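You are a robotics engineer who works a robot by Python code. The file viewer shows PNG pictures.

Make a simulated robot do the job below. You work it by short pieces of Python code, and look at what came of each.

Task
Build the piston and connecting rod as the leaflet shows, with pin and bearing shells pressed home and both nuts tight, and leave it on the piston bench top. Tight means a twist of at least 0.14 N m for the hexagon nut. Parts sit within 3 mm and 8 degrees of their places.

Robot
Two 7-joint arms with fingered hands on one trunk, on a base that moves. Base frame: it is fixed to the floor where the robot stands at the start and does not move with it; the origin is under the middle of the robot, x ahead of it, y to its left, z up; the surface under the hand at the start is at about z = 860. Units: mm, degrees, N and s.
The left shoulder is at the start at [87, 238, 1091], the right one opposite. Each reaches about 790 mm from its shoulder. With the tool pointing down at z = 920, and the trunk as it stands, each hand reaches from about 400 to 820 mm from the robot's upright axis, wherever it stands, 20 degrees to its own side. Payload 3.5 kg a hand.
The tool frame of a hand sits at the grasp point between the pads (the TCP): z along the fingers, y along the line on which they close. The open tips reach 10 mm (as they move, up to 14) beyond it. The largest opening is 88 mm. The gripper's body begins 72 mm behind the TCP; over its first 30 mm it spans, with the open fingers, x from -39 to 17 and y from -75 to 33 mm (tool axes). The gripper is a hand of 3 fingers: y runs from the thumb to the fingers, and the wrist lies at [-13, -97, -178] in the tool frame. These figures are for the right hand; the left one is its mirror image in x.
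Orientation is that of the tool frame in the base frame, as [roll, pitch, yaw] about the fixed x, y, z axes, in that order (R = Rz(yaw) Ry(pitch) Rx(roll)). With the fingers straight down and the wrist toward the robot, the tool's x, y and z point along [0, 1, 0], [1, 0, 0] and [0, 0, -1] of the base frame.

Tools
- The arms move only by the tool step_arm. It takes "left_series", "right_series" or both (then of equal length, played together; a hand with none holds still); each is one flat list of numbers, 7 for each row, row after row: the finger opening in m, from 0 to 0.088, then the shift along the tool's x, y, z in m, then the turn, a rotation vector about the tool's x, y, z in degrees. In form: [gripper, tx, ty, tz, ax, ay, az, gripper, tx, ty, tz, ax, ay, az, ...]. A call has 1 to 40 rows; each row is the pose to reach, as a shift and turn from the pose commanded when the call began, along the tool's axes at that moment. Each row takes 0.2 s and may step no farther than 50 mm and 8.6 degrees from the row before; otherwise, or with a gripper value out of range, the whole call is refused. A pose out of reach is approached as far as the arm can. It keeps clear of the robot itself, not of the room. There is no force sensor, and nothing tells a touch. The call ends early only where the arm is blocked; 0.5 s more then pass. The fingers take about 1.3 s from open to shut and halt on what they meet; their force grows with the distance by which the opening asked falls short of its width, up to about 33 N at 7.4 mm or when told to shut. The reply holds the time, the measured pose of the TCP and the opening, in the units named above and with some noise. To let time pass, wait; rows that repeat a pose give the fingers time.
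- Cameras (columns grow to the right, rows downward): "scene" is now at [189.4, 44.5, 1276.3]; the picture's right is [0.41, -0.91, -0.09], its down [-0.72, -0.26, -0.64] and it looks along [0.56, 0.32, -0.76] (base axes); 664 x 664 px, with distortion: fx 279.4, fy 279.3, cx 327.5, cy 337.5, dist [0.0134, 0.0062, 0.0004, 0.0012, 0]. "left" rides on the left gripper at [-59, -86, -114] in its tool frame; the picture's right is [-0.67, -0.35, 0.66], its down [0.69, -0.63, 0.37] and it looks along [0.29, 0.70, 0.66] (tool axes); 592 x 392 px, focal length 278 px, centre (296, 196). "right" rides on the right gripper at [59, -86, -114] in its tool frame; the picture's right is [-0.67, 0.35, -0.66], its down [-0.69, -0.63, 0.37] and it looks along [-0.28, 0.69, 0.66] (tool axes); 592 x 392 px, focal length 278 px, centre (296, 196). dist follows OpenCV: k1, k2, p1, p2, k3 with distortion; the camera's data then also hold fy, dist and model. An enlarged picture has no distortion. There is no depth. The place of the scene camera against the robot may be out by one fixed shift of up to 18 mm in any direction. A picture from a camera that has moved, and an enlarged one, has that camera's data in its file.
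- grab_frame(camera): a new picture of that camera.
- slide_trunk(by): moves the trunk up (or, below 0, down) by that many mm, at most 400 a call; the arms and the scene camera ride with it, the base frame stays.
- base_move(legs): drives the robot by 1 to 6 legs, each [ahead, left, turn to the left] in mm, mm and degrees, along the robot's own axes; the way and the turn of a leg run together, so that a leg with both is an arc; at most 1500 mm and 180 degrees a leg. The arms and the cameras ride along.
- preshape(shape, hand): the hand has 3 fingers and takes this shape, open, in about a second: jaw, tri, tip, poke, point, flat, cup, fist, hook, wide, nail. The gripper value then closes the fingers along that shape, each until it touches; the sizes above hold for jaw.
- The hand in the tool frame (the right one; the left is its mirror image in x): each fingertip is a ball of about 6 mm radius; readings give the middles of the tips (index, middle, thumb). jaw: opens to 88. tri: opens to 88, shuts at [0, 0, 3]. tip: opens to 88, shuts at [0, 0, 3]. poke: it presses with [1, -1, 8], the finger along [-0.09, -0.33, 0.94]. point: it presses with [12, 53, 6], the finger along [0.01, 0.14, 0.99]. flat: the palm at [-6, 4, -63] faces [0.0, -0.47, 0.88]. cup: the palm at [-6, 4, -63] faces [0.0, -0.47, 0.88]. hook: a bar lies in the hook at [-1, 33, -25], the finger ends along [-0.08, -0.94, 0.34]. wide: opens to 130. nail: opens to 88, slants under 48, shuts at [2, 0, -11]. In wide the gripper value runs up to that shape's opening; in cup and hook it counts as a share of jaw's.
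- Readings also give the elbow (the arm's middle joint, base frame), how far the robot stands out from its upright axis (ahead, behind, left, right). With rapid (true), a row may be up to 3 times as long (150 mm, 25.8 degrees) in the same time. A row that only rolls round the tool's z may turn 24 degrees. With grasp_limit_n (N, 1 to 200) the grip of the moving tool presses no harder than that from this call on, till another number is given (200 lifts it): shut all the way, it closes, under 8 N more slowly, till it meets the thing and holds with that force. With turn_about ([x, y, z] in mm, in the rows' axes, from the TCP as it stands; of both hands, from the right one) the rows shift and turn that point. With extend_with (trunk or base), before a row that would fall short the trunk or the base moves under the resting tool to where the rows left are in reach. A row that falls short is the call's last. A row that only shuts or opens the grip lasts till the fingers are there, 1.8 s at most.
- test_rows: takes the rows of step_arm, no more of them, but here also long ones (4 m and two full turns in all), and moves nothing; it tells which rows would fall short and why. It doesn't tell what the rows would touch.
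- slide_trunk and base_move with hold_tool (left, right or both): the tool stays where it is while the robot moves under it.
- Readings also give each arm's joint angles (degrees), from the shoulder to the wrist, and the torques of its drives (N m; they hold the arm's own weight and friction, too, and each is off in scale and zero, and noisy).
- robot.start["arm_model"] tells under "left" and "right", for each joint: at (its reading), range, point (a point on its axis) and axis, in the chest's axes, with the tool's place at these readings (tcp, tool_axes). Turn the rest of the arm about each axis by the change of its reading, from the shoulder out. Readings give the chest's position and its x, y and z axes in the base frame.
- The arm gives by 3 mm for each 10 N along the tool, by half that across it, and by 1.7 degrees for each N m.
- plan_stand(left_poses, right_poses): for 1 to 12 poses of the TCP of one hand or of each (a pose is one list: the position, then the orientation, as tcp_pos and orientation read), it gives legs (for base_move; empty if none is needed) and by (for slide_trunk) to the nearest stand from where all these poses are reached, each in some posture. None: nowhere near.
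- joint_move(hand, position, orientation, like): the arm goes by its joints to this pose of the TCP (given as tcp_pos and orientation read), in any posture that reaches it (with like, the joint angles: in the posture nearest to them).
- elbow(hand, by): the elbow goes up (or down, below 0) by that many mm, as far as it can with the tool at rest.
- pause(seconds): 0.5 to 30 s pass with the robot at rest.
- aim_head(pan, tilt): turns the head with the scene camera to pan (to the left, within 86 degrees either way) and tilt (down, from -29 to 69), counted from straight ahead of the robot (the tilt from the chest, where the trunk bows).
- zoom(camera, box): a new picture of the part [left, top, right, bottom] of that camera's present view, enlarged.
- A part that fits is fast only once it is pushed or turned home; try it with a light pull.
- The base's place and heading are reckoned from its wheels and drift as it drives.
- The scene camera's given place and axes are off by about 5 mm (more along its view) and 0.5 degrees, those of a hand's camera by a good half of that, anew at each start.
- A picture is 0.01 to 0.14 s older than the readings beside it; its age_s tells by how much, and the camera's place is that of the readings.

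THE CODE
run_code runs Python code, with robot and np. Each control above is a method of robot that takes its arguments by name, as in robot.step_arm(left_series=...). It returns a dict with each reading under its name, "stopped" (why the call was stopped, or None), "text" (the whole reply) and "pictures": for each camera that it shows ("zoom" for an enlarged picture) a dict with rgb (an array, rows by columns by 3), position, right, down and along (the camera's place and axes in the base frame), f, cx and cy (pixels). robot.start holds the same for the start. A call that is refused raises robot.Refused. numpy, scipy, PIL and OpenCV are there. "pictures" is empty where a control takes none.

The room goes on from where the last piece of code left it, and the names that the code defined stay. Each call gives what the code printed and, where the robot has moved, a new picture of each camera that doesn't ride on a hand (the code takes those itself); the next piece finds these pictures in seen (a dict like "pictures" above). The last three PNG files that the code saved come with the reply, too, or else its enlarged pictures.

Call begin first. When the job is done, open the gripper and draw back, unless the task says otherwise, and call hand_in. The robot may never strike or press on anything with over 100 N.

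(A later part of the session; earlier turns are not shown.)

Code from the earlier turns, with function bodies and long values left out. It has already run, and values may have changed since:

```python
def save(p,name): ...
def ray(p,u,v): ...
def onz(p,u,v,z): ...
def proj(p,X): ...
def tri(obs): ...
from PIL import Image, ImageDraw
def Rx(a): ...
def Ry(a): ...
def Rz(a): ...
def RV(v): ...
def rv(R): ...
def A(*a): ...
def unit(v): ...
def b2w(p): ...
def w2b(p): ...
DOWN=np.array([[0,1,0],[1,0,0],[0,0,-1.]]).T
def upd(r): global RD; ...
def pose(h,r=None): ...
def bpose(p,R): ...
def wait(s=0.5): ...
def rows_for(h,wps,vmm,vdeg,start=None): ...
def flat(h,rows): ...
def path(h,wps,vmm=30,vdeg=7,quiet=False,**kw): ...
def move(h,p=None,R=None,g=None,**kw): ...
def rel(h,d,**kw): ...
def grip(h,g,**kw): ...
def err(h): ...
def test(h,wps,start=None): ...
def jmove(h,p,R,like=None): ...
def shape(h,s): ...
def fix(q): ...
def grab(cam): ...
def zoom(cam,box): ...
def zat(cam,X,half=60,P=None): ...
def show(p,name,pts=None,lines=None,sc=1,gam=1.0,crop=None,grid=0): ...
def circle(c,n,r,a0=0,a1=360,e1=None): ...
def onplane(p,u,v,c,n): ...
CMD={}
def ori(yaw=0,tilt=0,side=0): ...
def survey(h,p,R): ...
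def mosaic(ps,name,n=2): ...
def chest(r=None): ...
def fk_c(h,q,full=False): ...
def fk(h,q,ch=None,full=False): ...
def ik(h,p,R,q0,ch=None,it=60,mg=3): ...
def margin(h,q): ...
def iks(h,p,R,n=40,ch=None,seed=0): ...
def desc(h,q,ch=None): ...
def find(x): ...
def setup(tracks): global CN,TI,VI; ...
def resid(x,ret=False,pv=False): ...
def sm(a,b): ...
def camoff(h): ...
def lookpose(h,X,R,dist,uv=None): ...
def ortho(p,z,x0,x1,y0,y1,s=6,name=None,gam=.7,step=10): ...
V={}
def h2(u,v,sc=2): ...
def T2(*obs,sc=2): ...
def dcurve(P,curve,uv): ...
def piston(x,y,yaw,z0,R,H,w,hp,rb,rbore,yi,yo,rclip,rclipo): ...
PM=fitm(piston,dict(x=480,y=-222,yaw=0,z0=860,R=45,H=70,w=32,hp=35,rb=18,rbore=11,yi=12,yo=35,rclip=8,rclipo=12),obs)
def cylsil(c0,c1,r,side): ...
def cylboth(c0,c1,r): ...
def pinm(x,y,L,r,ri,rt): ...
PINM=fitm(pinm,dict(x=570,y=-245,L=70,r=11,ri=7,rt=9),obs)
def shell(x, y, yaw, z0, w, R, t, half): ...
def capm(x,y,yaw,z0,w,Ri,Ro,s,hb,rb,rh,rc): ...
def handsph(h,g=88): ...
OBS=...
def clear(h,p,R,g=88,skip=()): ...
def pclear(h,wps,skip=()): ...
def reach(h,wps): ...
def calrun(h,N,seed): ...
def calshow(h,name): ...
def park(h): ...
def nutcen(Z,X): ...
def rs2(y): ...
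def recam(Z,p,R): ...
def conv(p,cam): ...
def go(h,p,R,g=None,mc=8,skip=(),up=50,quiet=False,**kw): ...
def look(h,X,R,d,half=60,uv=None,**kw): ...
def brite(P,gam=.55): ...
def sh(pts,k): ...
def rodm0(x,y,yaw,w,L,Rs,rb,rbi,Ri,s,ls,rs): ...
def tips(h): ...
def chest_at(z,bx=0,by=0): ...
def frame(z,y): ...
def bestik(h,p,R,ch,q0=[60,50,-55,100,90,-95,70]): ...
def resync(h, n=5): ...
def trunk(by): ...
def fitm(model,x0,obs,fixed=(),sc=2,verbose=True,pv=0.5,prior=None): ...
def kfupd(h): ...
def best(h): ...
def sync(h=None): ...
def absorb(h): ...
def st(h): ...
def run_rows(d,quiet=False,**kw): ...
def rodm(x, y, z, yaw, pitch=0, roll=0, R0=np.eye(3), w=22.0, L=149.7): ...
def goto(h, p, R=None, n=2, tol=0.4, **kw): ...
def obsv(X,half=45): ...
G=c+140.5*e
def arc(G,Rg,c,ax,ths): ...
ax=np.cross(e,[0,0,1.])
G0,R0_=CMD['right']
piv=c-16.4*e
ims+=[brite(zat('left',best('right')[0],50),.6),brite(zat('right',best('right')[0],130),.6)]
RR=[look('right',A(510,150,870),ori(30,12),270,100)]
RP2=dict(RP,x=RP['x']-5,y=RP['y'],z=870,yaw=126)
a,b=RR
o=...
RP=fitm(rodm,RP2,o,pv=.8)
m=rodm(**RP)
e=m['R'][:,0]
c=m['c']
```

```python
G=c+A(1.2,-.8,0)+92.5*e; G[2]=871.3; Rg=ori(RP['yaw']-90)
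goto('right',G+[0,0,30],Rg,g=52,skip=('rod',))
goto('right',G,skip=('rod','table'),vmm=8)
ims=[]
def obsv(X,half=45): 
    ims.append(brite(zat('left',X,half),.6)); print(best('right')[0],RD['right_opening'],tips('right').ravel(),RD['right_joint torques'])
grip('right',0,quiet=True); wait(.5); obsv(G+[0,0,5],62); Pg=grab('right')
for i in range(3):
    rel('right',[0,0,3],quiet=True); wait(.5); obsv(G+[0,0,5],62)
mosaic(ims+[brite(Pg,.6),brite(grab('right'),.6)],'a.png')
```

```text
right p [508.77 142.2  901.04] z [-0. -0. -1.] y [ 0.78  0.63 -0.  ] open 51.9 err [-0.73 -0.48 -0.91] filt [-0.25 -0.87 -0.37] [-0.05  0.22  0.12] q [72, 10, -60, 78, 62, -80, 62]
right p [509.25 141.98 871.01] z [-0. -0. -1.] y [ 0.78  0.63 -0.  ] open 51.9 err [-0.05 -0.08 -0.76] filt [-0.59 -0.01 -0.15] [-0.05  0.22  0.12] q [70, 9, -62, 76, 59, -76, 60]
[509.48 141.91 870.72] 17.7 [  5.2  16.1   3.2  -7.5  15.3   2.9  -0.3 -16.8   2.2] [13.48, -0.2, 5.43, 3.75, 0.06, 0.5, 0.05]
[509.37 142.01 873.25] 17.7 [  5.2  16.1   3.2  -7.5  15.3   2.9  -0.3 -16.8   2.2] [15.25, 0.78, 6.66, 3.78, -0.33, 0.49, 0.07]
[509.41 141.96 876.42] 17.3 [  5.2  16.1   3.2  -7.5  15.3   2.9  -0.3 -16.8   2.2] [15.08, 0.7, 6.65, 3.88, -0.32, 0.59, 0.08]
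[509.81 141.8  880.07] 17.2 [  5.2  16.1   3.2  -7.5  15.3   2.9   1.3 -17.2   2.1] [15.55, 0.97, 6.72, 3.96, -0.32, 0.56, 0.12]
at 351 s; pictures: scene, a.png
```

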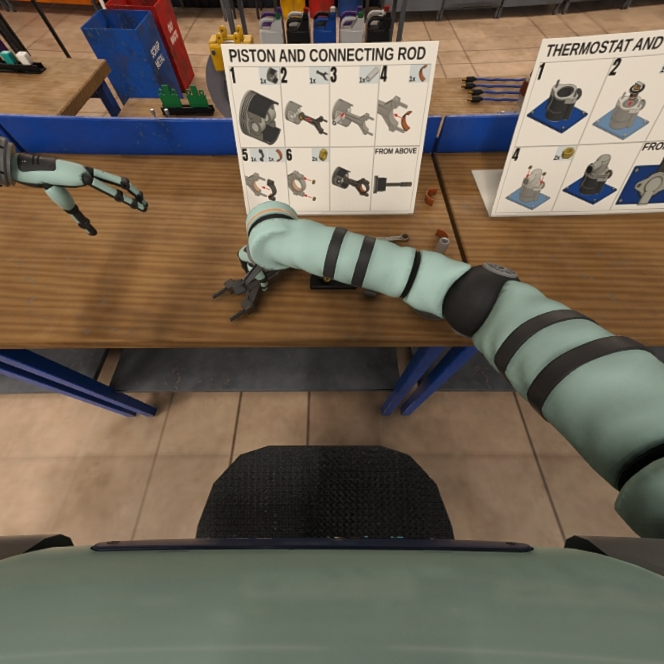

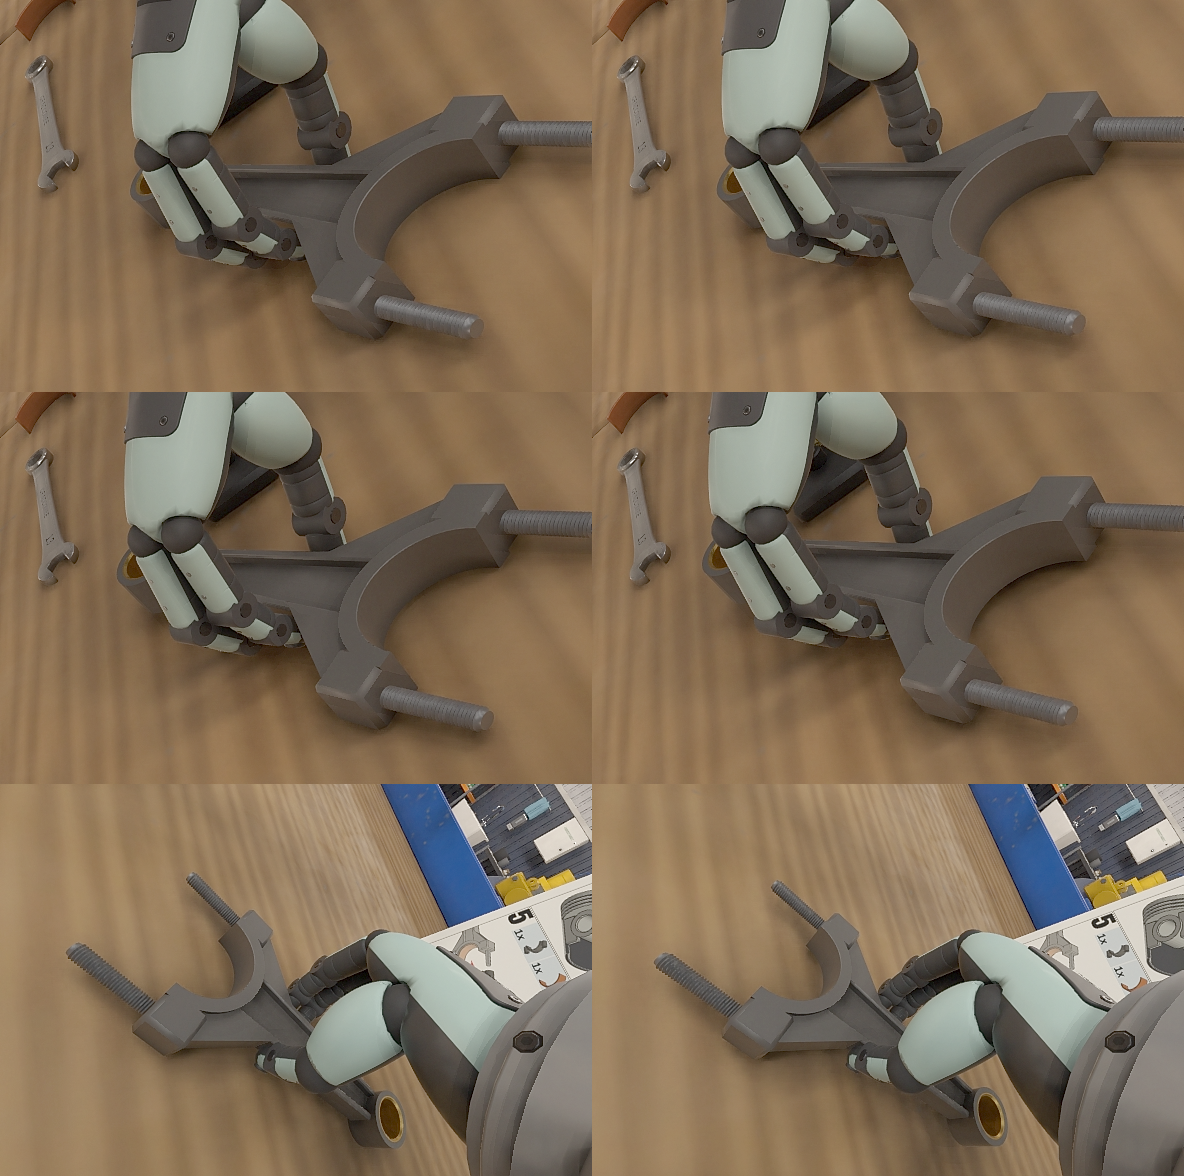

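```python
G0,R0_=CMD['right']; G0=G0-[0,0,4]; piv=c+A(1.2,-.8,0)-16.4*e; piv[2]=859+5; ax=np.cross(e,[0,0,1.])
ims=[]
def inhand():
    P=zoom('right',[30,60,430,392-67]); ims.append(brite(P,.6)); print(RD['right_opening'],tips('right').ravel()); return P
Pa=inhand(); wait(1.5); Pb=inhand()
path('right',arc(G0,R0_,piv,ax,[5,10,15]),vmm=6,vdeg=3); inhand()
if RD['right_opening']>14:
    path('right',arc(G0,R0_,piv,ax,[20,25,30]),vmm=6,vdeg=3); inhand()
mosaic(ims,'a.png')
```

```text
17.2 [  5.2  16.1   3.2  -7.5  15.3   2.9   1.3 -17.2   2.1]
17.3 [  5.2  16.1   3.2  -7.5  15.3   2.9   1.3 -17.2   2.1]
right p [514.06 136.36 904.26] z [-0.17  0.2  -0.96] y [ 0.78  0.63 -0.  ] open 16.6 err [-0.07 -0.39  1.11] filt [-0.05 -0.28  0.47] [0.17 0.26 0.34] q [68, 14, -54, 77, 71, -71, 53]
16.6 [  4.5  16.4   4.2  -7.7  15.1   3.5   2.4 -16.5   2.4]
right p [522.2  126.01 928.67] z [-0.31  0.39 -0.87] y [ 0.78  0.62 -0.  ] open 16.7 err [-0.9   0.5  -0.51] filt [-0.49  0.12 -0.04] [0.08 0.06 0.02] q [66, 16, -47, 74, 85, -67, 44]
16.7 [  4.5  16.4   4.2  -7.7  15.9   2.9  -0.6 -16.9   1.1]
at 356 s; pictures: scene, a.png
```

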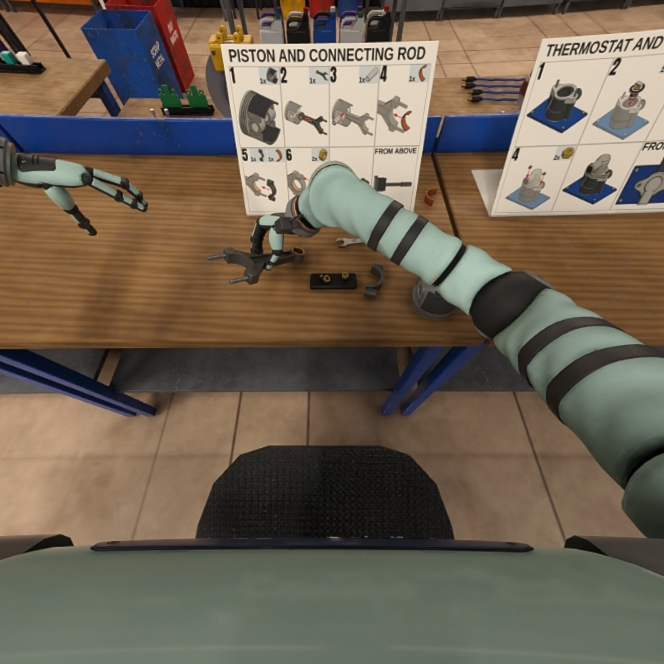

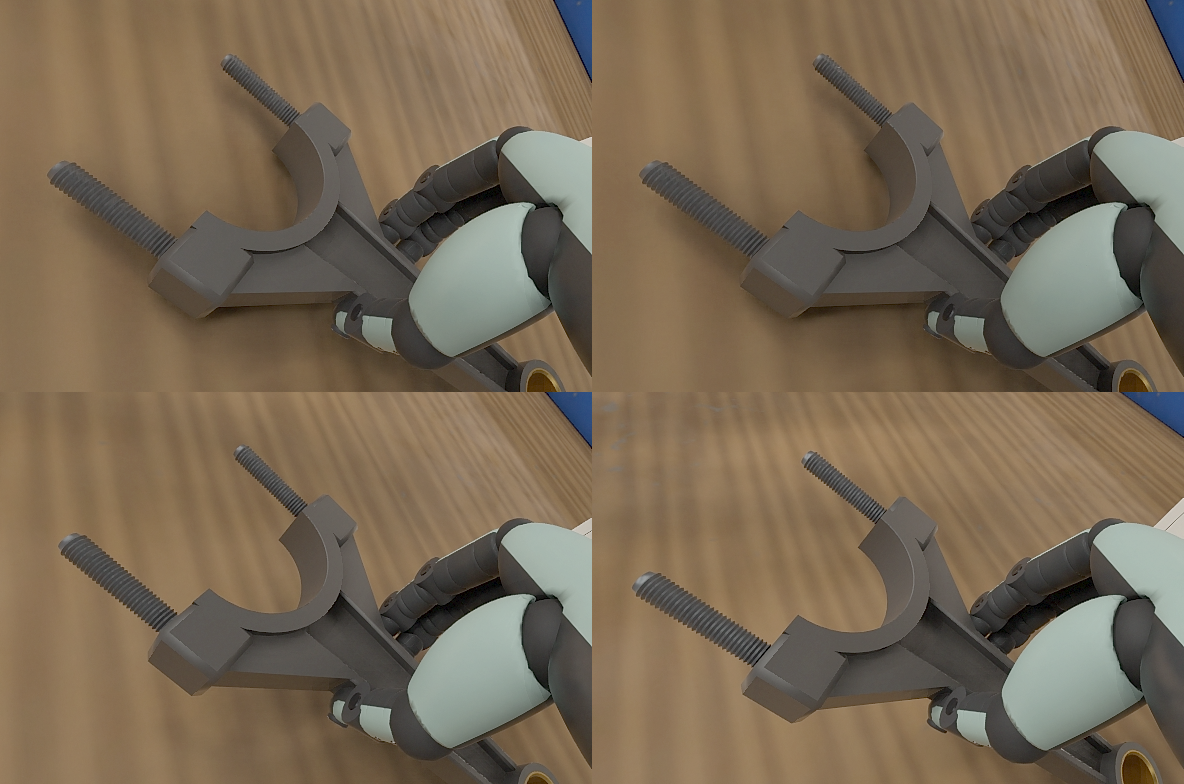

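```python
def armclear(h,q):
    pts=fk(h,q,None,True)[2]; el,wr=pts[3],pts[5]; X=el+np.linspace(0,1,12)[:,None]*(wr-el); d={}
    for k,o in OBS.items():
        if o[0]=='cyl': d[k]=(np.hypot(np.maximum(np.hypot(X[:,0]-o[1],X[:,1]-o[2])-o[3],0),np.maximum(X[:,2]-o[-1],0))-50).min()
    d['table']=(np.hypot(np.maximum(380-X[:,0],0),np.maximum(X[:,2]-860,0))-50).min()
    k=min(d,key=d.get); return round(float(d[k]),1),k
OBS.pop('rod')
w=[]
for th,dy,dz,dxy in [(45,-5,0,(0,3)),(60,-12,6,(-8,8)),(75,-22,18,(-20,15)),(90,-30,32,(-32,22))]:
    p,R,_=arc(G0,R0_,piv,ax,[th])[0]; w.append((p+A(*dxy,dz),Rz(dy)@R,None))
q=RD['right_joint angles']
for p,R,_ in w:
    q,ok=ik('right',p,R,q); print(p,'small end',p-R[:,0]*93,desc('right',q),armclear('right',q))
print(test('right',w)[:100])
ims=[]
path('right',w[:2],vmm=6,vdeg=3); inhand(); print(armclear('right',RD['right_joint angles']))
if RD['right_opening']>14:
    path('right',w[2:],vmm=6,vdeg=3); inhand(); print(armclear('right',RD['right_joint angles']))
ims.append(brite(zat('left',best('right')[0],100),.6)); ims.append(brite(grab('right'),.6))
mosaic(ims,'a.png')
```

```text
[534.99 113.45 949.21] small end [571.37  58.67 883.45] q [62, 16, -40, 71, 94, -63, 41] mg 39 elbow [325, -250, 1024] wrist [529, -52, 1066] (63.6, 'piston')
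[542.19  99.4  969.91] small end [563.    57.82 889.37] q [56, 18, -35, 74, 98, -57, 42] mg 41 elbow [308, -267, 1001] wrist [527, -87, 1048] (43.9, 'piston')
[547.25  85.02 989.81] small end [554.12  61.96 899.97] q [48, 18, -30, 81, 95, -46, 47] mg 41 elbow [279, -280, 969] wrist [504, -110, 1024] (23.0, 'piston')
[ 552.99   69.78 1004.35] small end [552.99  69.78 911.35] q [40, 14, -25, 84, 97, -36, 42] mg 37 elbow [245, -271, 937] wrist [483, -121, 992] (4.7, 'piston')
every row is in reach
right fingertips at the last pose, as now bent (base frame): [[526.0, 407.0, 1
right p [541.78  99.31 970.04] z [-0.39  0.78 -0.5 ] y [ 0.9   0.44 -0.  ] open 16.3 err [-0.38 -0.18  0.19] filt [-0.41 -0.1   0.13] [ 0.07  0.09 -0.19] q [56, 18, -34, 75, 98, -57, 44]
16.3 [  4.5  16.4   4.2  -9.9  15.    2.8   1.7 -17.4   1.6]
(44.2, 'piston')
right p [ 552.94   68.86 1004.57] z [-0.15  0.99 -0.  ] y [ 0.99  0.15 -0.01] open 16.7 err [ 0.07 -1.19  0.25] filt [-0.05 -0.91  0.22] [-0.16  0.37 -0.08] q [39, 14, -24, 85, 96, -36, 44]
16.7 [  5.4  15.4   2.3  -9.9  16.    3.    0.7 -17.7   2.2]
(4.9, 'piston')
at 361 s; pictures: scene, a.png
```

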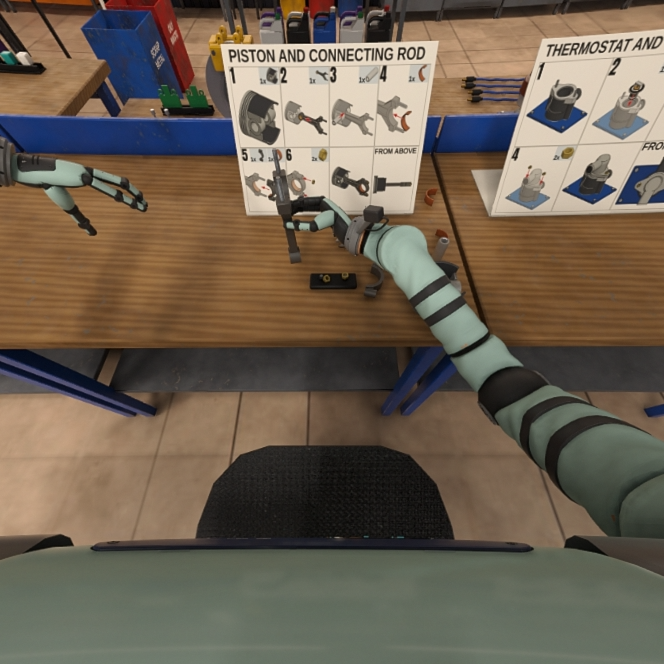

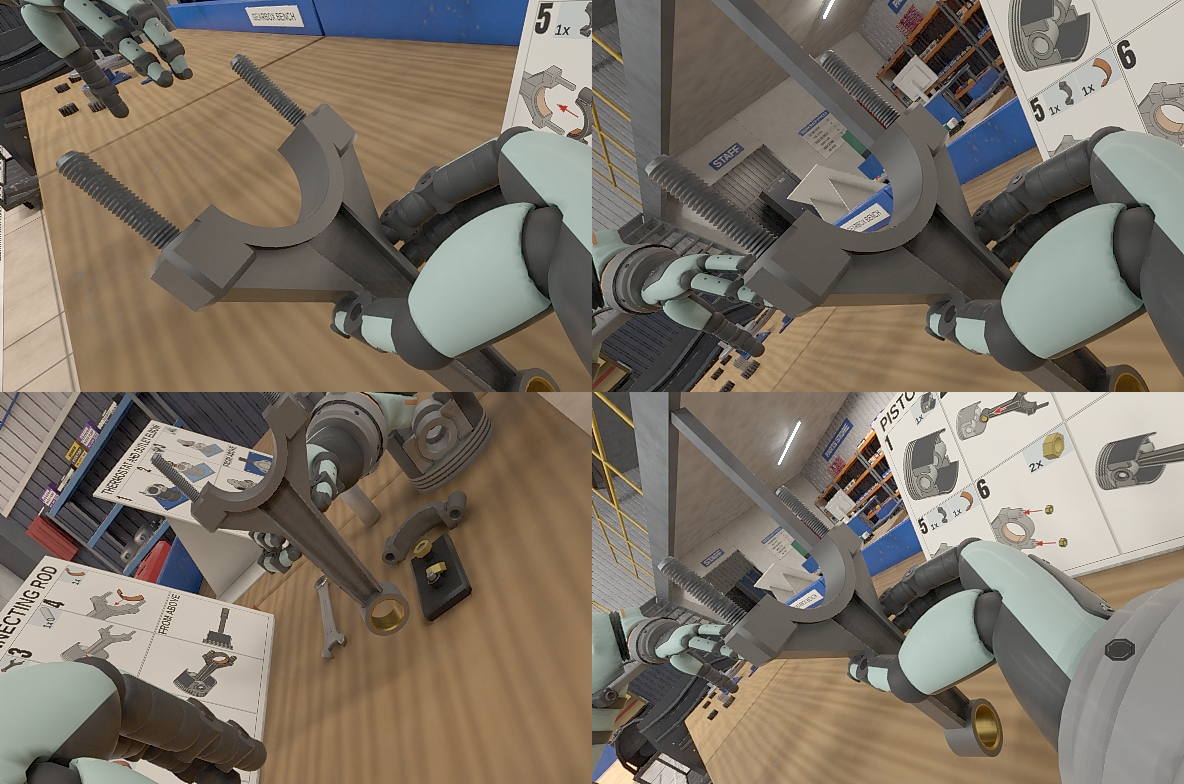

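```python
move('right',A(520,60,1060),frame([0,1,0],[1,0,0]),vmm=8,vdeg=2); print(armclear('right',RD['right_joint angles']))
r=upd(robot.base_move(legs=[[0,-130,0]])); print(r['stopped'],r['robot x, y, heading']); wait(1); sync(); st('left'); st('right'); print(chest()[0],RD['right_opening'])
ims=[]; inhand()
move('right',A(500,-330,1070),frame([0.15,1,0],[1,0,0]),vmm=10,vdeg=2); inhand(); print(armclear('right',RD['right_joint angles']))
mosaic(ims,'a.png')
```

```text
right p [ 520.33   59.83 1060.47] z [-0.  1. -0.] y [ 1.  0. -0.] open 16.7 err [0.52 0.23 0.6 ] filt [ 0.33 -0.17  0.47] [-0.07  0.19  0.2 ] q [34, 13, -22, 106, 60, -41, 81]
(60.0, 'piston')
None [3.6, 108.8, 10.3]
left p [ 538.13  229.83 1012.6 ] z [ 0.09 -0.24 -0.97] y [ 0.33 -0.91  0.26] open 88.1 err [0. 0. 0.] filt [0. 0. 0.] [0. 0. 0.] q [44, 51, 5, 73, 134, -118, -20]
right p [ 519.93  -70.41 1061.  ] z [-0.  1.  0.] y [ 1.    0.   -0.01] open 16.7 err [0. 0. 0.] filt [0. 0. 0.] [0. 0. 0.] q [34, 12, -22, 106, 61, -41, 81]
[   9.02 -124.78 1172.5 ] 16.7
16.7 [  5.4  15.4   2.3  -9.9  16.    3.    0.7 -17.7   2.2]
right p [ 500.38 -329.48 1069.51] z [0.15 0.99 0.  ] y [ 0.99 -0.15  0.  ] open 16.8 err [ 0.47  0.65 -0.6 ] filt [ 0.38  0.52 -0.49] [ 0.16 -0.12 -0.17] q [14, 44, 1, 115, 104, -38, 60]
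16.8 [  5.5  14.7   3.1  -8.4  16.4   3.3  -1.6 -18.2   2.3]
(135.8, 'table')
at 372 s; pictures: scene, a.png
```

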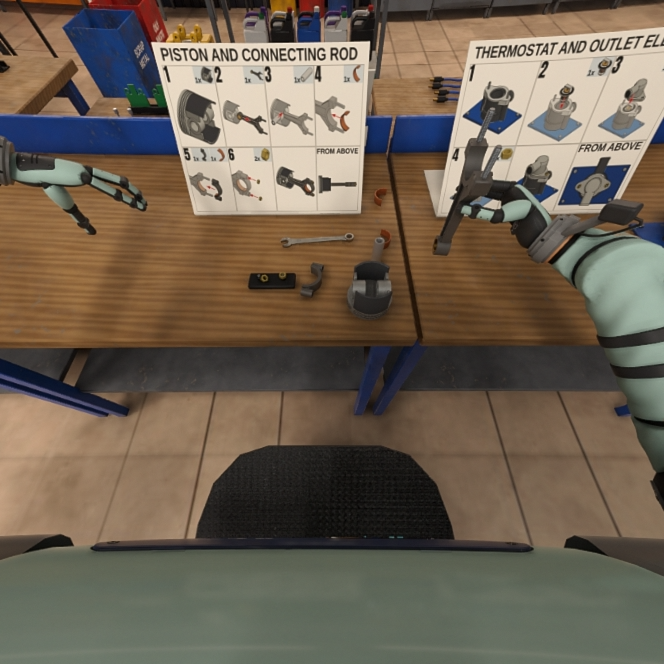

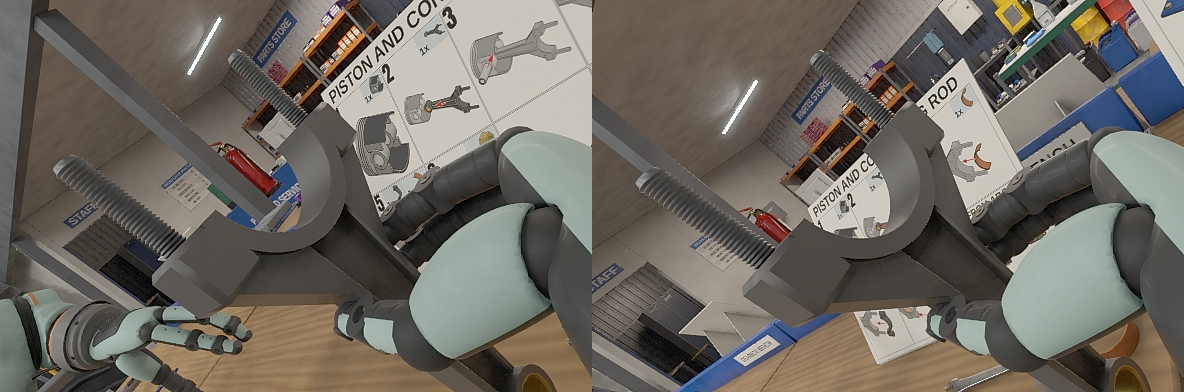

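```python
move('right',A(500,-420,1040),frame([0.25,1,0],[1,0,0]),vmm=10,vdeg=2); print(armclear('right',RD['right_joint angles']))
V['pL1']=look('left',A(470,-200,895),ori(-65,-10),270,72); V['nL1']=zat('left',A(573,-241,895),50)
V['pL2']=look('left',A(520,-230,895),ori(-30,20),270,72); V['nL2']=zat('left',A(573,-241,895),50); V['pL2']=zat('left',A(470,-218,895),80)
m=piston(**PM); mp=pinm(**PINM)
show(V['pL1'],'a.png',lines=[m['top'],m['Lo'],m['Lob'],m['Ri']],sc=2,gam=.6,grid=50)
show(V['pL2'],'b.png',lines=[m['top'],m['Lo'],m['Li'],m['Ri']],sc=2,gam=.6,grid=50)
ims=[]
for k in ('nL1','nL2'): show(V[k],'c.png',lines=[mp['top'],mp['side'](V[k])],gam=.6); ims.append(np.array(Image.open('c.png')))
mosaic(ims,'c.png')
```

```text
right p [ 499.19 -419.82 1039.06] z [0.24 0.97 0.  ] y [ 0.97 -0.24  0.  ] open 16.8 err [-1.21  0.06 -1.1 ] filt [-0.81  0.18 -0.94] [ 0.06 -0.08  0.14] q [8, 42, 12, 106, 119, -47, 45]
(116.2, 'table')
at 381 s; pictures: scene, a.png, b.png, c.png
```

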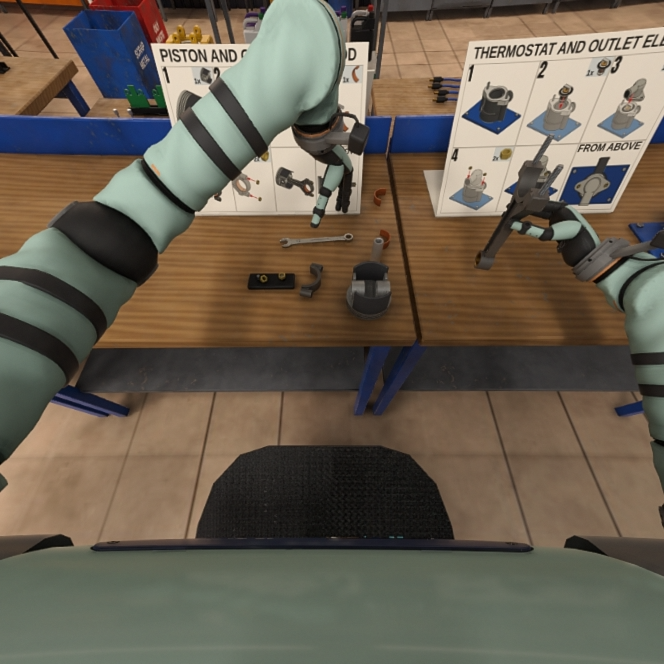

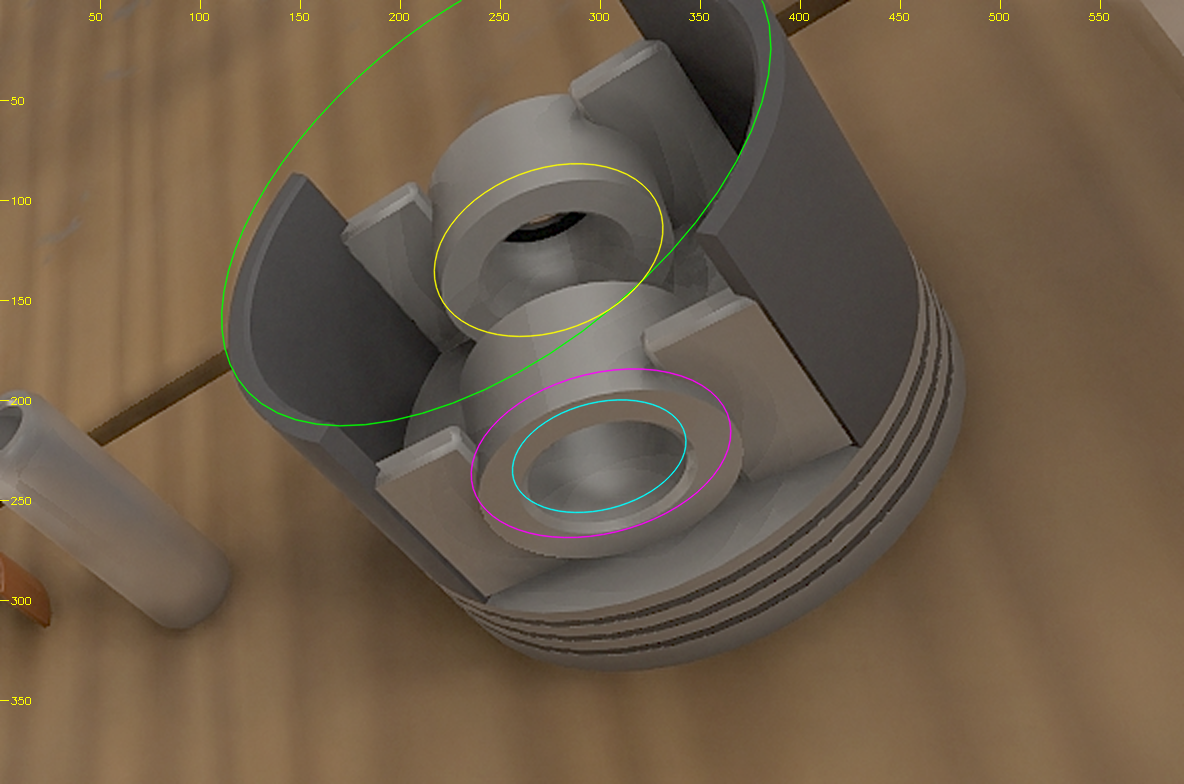

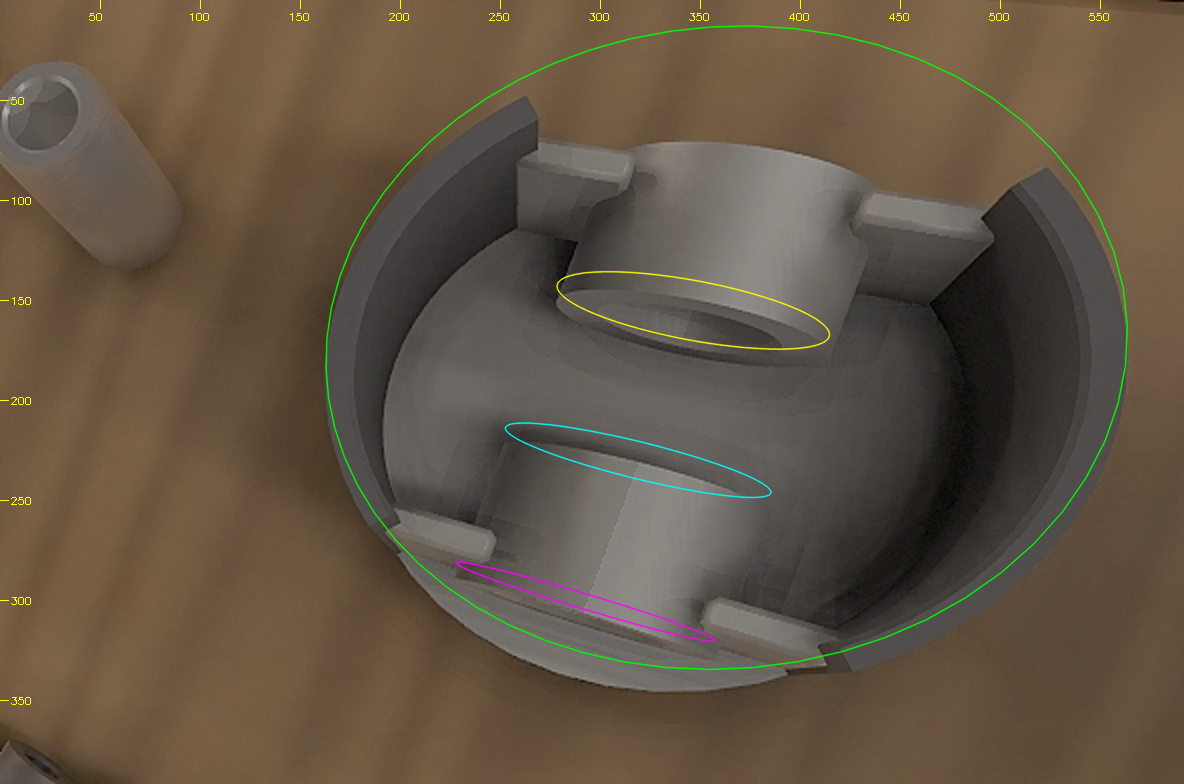

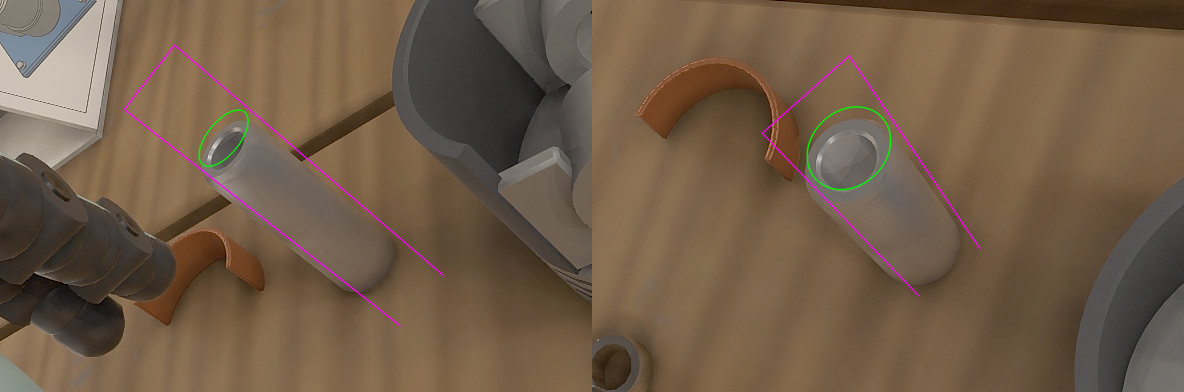

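```python
a,b=V['pL1'],V['pL2']
PM.update(R=45,H=71.7,hp=39.8,w=33.8,rb=18.3,yi=12.4,yo=36.0)
PFIX=['R','H','w','hp','rb','rbore','yi','yo','rclip','rclipo']
o=[(a,'Lo',[(478,495),(640,390),(742,450),(580,558)]),(a,'Lob',[(517,490),(620,421),(697,463),(590,534)]),(a,'Ri',[(590,180),(441,290)]),(a,'Li',[(615,281)]),(a,'k0',[(717,236)]),(a,'k1',[(319,442)]),(a,'k2',[(296,173)]),(a,'top',[(227,335),(785,60)]),(a,'bot',[(620,672),(966,390)]),
(b,'k2',[(526,96)]),(b,'k3',[(1047,168)]),(b,'k0',[(853,672)]),(b,'top',[(327,380),(1128,350)]),(b,'Ri',[(557,304),(620,289),(831,352),(780,366)]),(b,'Ro',[(700,142)]),(b,'Li',[(637,463)]),(b,'Lo',[(580,612)])]
PM=fitm(piston,PM,o,fixed=PFIX)
def pinm(x,y,z0,L=68.,r=11.,ri=7.3,rt=9.5):
    c0=A(x,y,z0); c1=A(x,y,z0+L)
    return dict(side=cylboth(c0,c1,r),hole=circle(c1,[0,0,1],ri),top=circle(c1,[0,0,1],rt),bot=circle(c0+[0,0,4],[0,0,1],r-.2))
o=[(a,'side',[(140,482),(80,572)]),(b,'hole',[(46,75),(82,110),(38,152),(2,118)]),(b,'top',[(95,105),(50,62)]),(b,'side',[(140,137),(50,213)])]
o2=[(V['nL1'],'side',[(300,156),(280,238)]),(V['nL1'],'hole',[(241,127),(210,166)]),(V['nL2'],'hole',sh([(816,165),(850,130),(878,155),(843,189)],1))]
o=[(P,n,[h2(*u) for u in pts]) for P,n,pts in o]+o2
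PN=fitm(pinm,dict(x=573,y=-239,z0=859),o,sc=1)
OBS['piston']=('cyl',PM['x'],PM['y'],45,PM['z0']+72); OBS['pin']=('cyl',PN['x'],PN['y'],11,PN['z0']+68)
PHI=25; Rp=Rz(-45)@Rx(PHI)@DOWN
Gp=A(PN['x'],PN['y'],PN['z0']+68-14)-Rp@A(1.5,0,2.5)
print(Gp,Rp,clear('left',Gp,Rp,50,skip=('pin',)),test('left',[(Gp+[0,0,50],Rp,None),(Gp,Rp,None)])[:200])
```

```text
x=469.40(0.36), y=-214.91(0.42), yaw=-1.54(0.06), z0=859.49(0.39)
rms [('Lo', 0.13), ('Lob', 0.36), ('Ri', 0.2), ('Li', 0.1), ('k0', 0.12), ('k1', 0.2), ('k2', 0.59), ('top', 0.06), ('bot', 0.05), ('k2', 0.15), ('k3', 0.11), ('k0', 0.07), ('top', 0.16), ('Ri', 0.33), ('Ro', 0.03), ('Li', 0.35), ('Lo', 0.04)] views [[-0.2, -0.6, 0.2], [0.2, 0.6, -0.2]]
x=573.04(0.56), y=-238.18(0.61), z0=859.86(0.80)
rms [('side', 1.49), ('hole', 0.14), ('top', 0.1), ('side', 0.18), ('side', 0.55), ('hole', 0.11), ('hole', 0.42)] views [[-0.3, -0.2, -0.3], [0.3, 0.2, 0.3]]
[ 571.33 -239.89  915.49] [[ 0.64  0.71  0.3 ]
 [ 0.64 -0.71  0.3 ]
 [ 0.42  0.   -0.91]] (18.6, 'piston') every row is in reach
left fingertips at the last pose, as now bent (base frame): [[625.0, 67.0, 913.0], [633.0, 78.0, 918.0], [546.0, 127.0, 916.0]]
at 381 s; pictures: scene
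```

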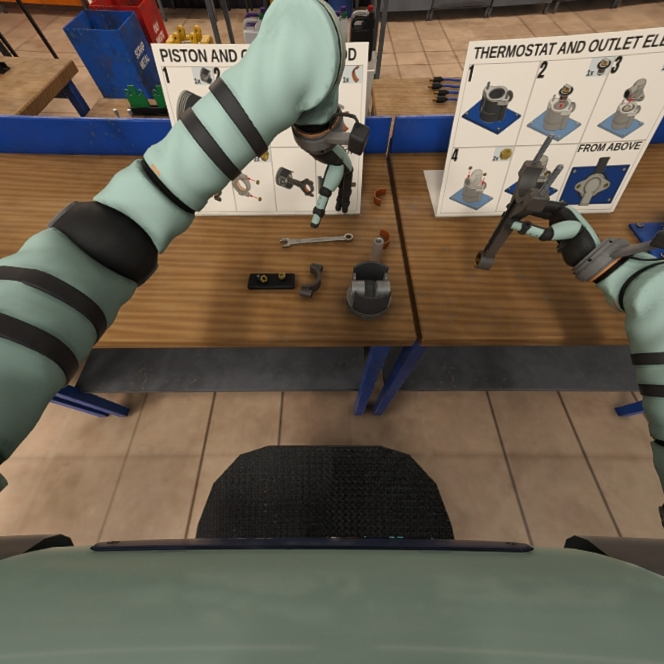

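```python
goto('left',Gp+[0,0,40],Rp,g=48,skip=('pin',))
goto('left',Gp,skip=('pin',),vmm=8)
mp=pinm(**PN); Z=zat('left',Gp+[0,0,-10],75); p,R=best('left')
show(Z,'a.png',lines=[mp['top'],mp['side'](Z)],pts=p+tips('left')@R.T,sc=2,gam=.6); print(tips('left').ravel())
```

```text
left p [ 571.34 -239.11  955.3 ] z [ 0.3   0.3  -0.91] y [ 0.71 -0.71 -0.  ] open 46.9 err [0.9  2.29 0.98] filt [0.88 1.03 1.28] [ 0.13 -0.01 -0.16] q [78, 7, -55, 72, 54, -91, 47]
left p [ 571.21 -239.86  915.09] z [ 0.3   0.3  -0.91] y [ 0.71 -0.71 -0.  ] open 46.9 err [ 0.96  0.83 -0.62] filt [1.18 0.78 0.17] [ 0.13 -0.01 -0.16] q [75, 6, -58, 69, 49, -86, 46]
[ -5.1  30.1   3.1   8.8  30.3   3.1  -0.7 -29.2   2. ]
at 389 s; pictures: scene, a.png
```

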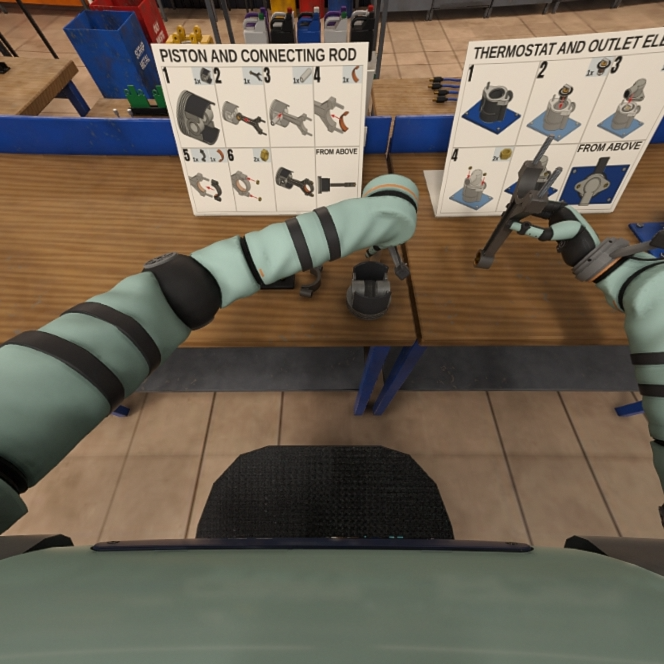

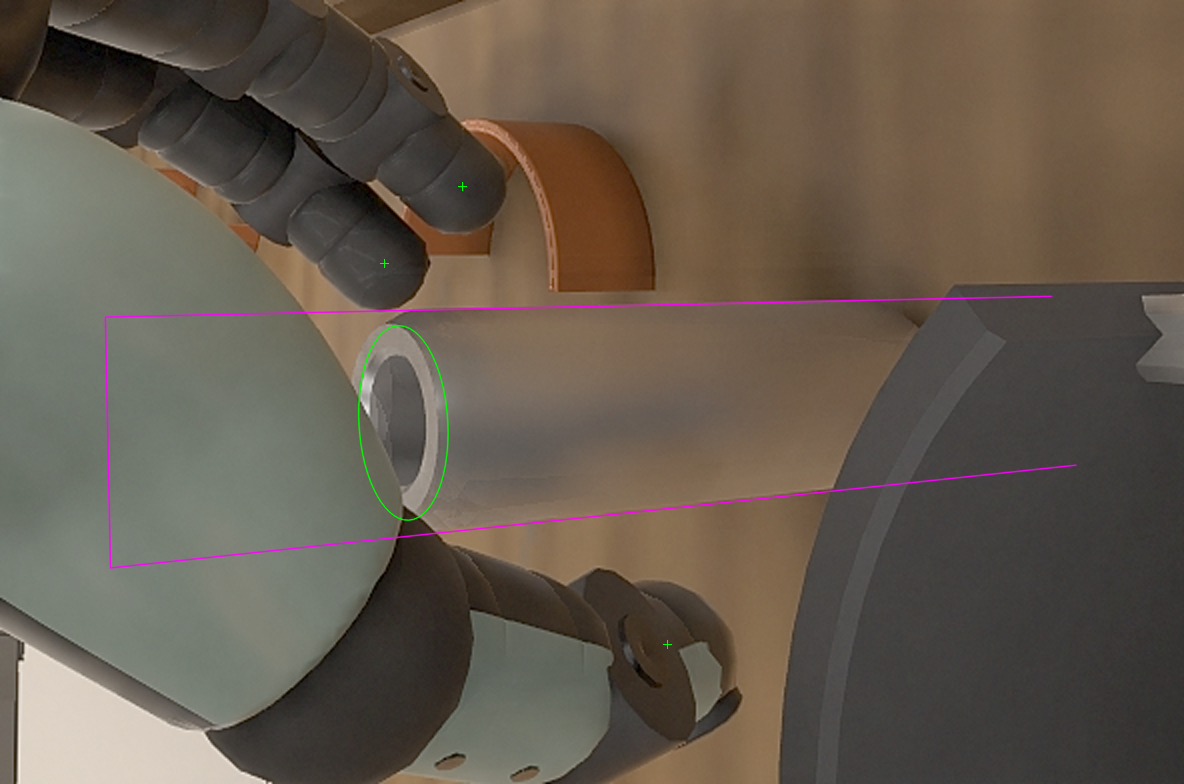

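```python
ims=[]
def pinview():
    Z=zoom('left',[200,130,500,329]); ims.append(brite(Z,.6)); print(RD['left_opening'],tips('left').ravel()); return Z
grip('left',30,quiet=True); pinview()
grip('left',0,quiet=True,grasp_limit_n=20); wait(.6); pinview()
rel('left',[0,0,4],quiet=True); wait(.6); pinview()
mosaic(ims,'a.png')
```

```text
28.4 [ -5.1  19.4   2.1   9.1  19.4   3.2   0.3 -19.8   2. ]
14.5 [ -5.3  12.4   3.   10.5  12.    4.1   0.3 -14.8   2.2]
14.4 [ -5.3  12.4   3.    9.1  12.3   4.5   0.3 -14.8   2.2]
at 393 s; pictures: scene, a.png
```

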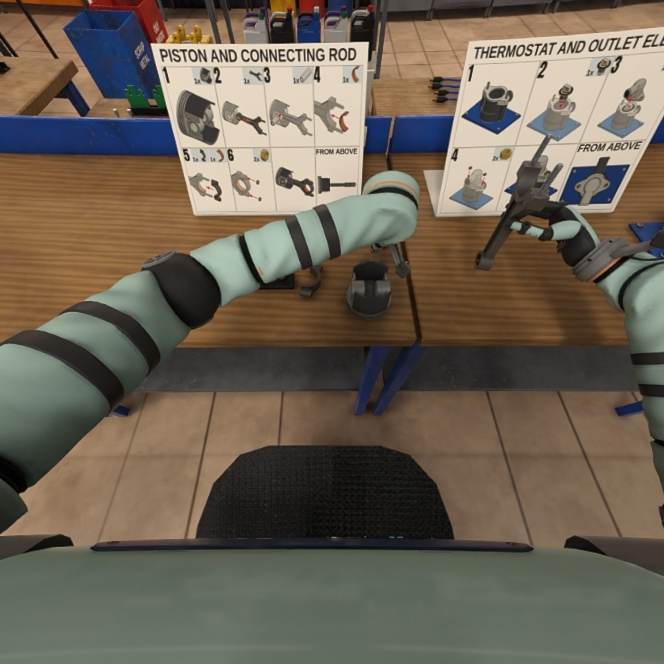

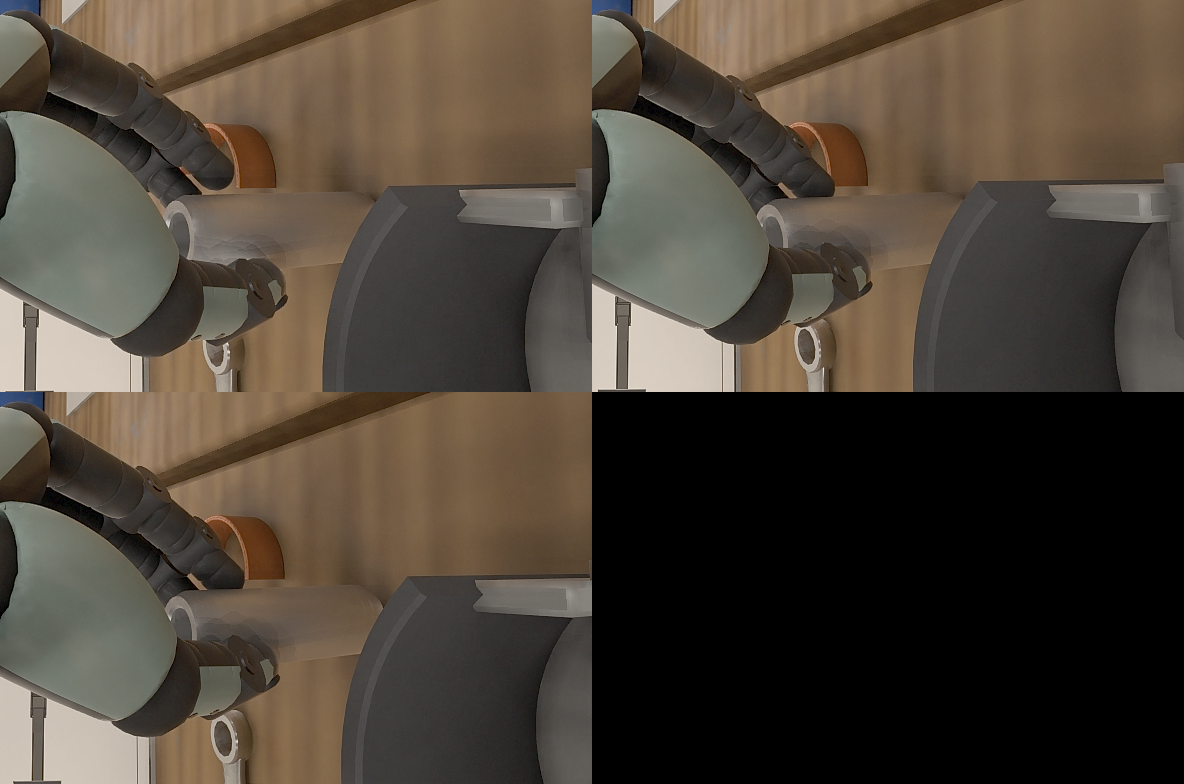

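```python
OBS.pop('pin')
def Rpin(yaw,phi): return Rz(yaw)@frame(A(0,-np.cos(np.radians(phi)),-np.sin(np.radians(phi))),[1,0,0])
w=[(CMD['left'][0]+[0,0,45],None,None),(A(590,-150,975),Rz(-25)@Rx(10)@DOWN,None),(A(590,-50,955),Rpin(0,70),None),(A(590,-20,935),Rpin(0,45),None)]
w2=[(A(590,0,925),Rpin(0,25),None)]
print(pclear('left',w+w2),test('left',w+w2)[:150])
assert pclear('left',w+w2)[0]>10 and reach('left',w+w2)
ims=[]
path('left',w,vmm=12,vdeg=4); pinview()
path('left',w2,vmm=12,vdeg=4); wait(1); Za=pinview(); wait(2); Za=pinview()
ims.append(brite(zat('scene',A(590,-25,925),40),.6)[136:528,36:628])
mosaic(ims,'a.png')
```

```text
(26.8, 'piston') every row is in reach
left fingertips at the last pose, as now bent (base frame): [[574.0, 335.0, 930.0], [573.0, 340.0, 917.0], [547.0, 333.0, 926.0]
left p [589.85 -18.36 936.62] z [ 0.   -0.71 -0.71] y [ 1. -0.  0.] open 12.8 err [-0.31  1.75  2.1 ] filt [-0.15  1.64  1.62] [-0.1  -0.07 -0.03] q [39, 31, -17, 93, 73, -68, 63]
12.8 [ -5.5   9.8   3.3   7.8  12.    2.6  -1.2 -15.5   2.1]
left p [590.18   1.65 926.97] z [ 0.   -0.91 -0.42] y [ 1.  0. -0.] open 12.9 err [0.4  1.65 2.2 ] filt [0.18 1.65 1.97] [-0.2   0.04  0.21] q [32, 27, -9, 85, 92, -57, 43]
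12.9 [ -5.5   9.8   3.3   8.9  11.2   2.9  -1.2 -15.5   2.1]
13.3 [ -5.7   9.8   3.5  11.5   9.4   2.   -1.2 -15.5   2.1]
at 404 s; pictures: scene, a.png
```

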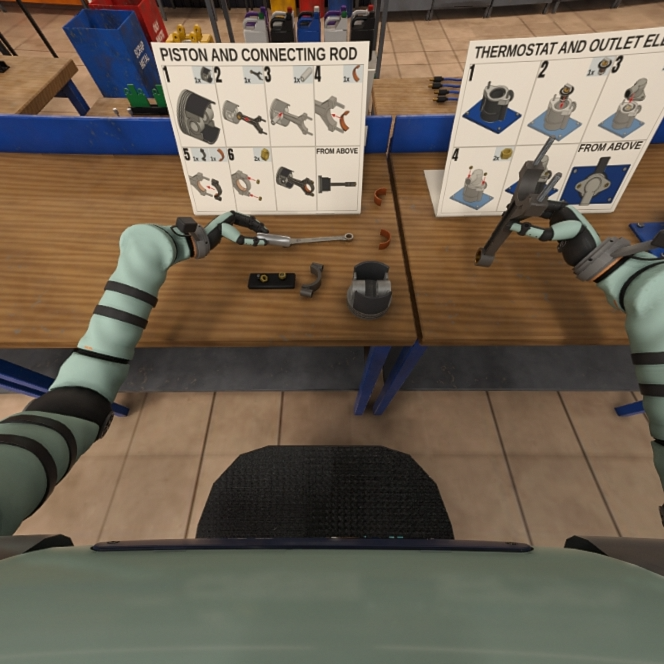

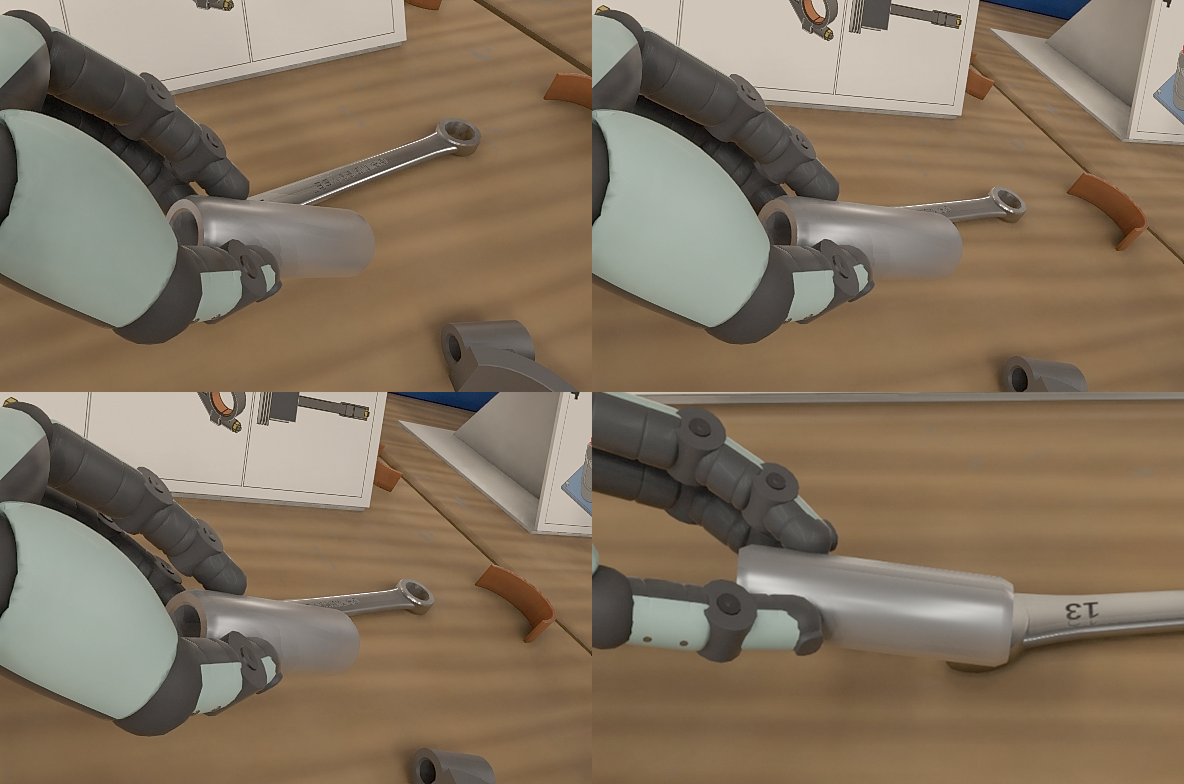

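```python
ims=[]
wait(2); pinview(); wait(2); Za=pinview()
Zs=zat('scene',A(590,-25,925),40); Zl=zoom('left',[260,190,410,289])
mosaic(ims,'a.png'); show(Zl,'b.png',sc=2,gam=.7,grid=50); show(Zs,'c.png',gam=.7,grid=50)
```

```text
12.8 [ -5.9  10.1   2.3   9.3  12.6   2.4  -0.8 -15.2   2.1]
12.2 [ -4.8  11.    2.8  10.3  10.6   1.7  -1.8 -15.5   2.6]
at 408 s; pictures: scene, a.png, b.png, c.png
```

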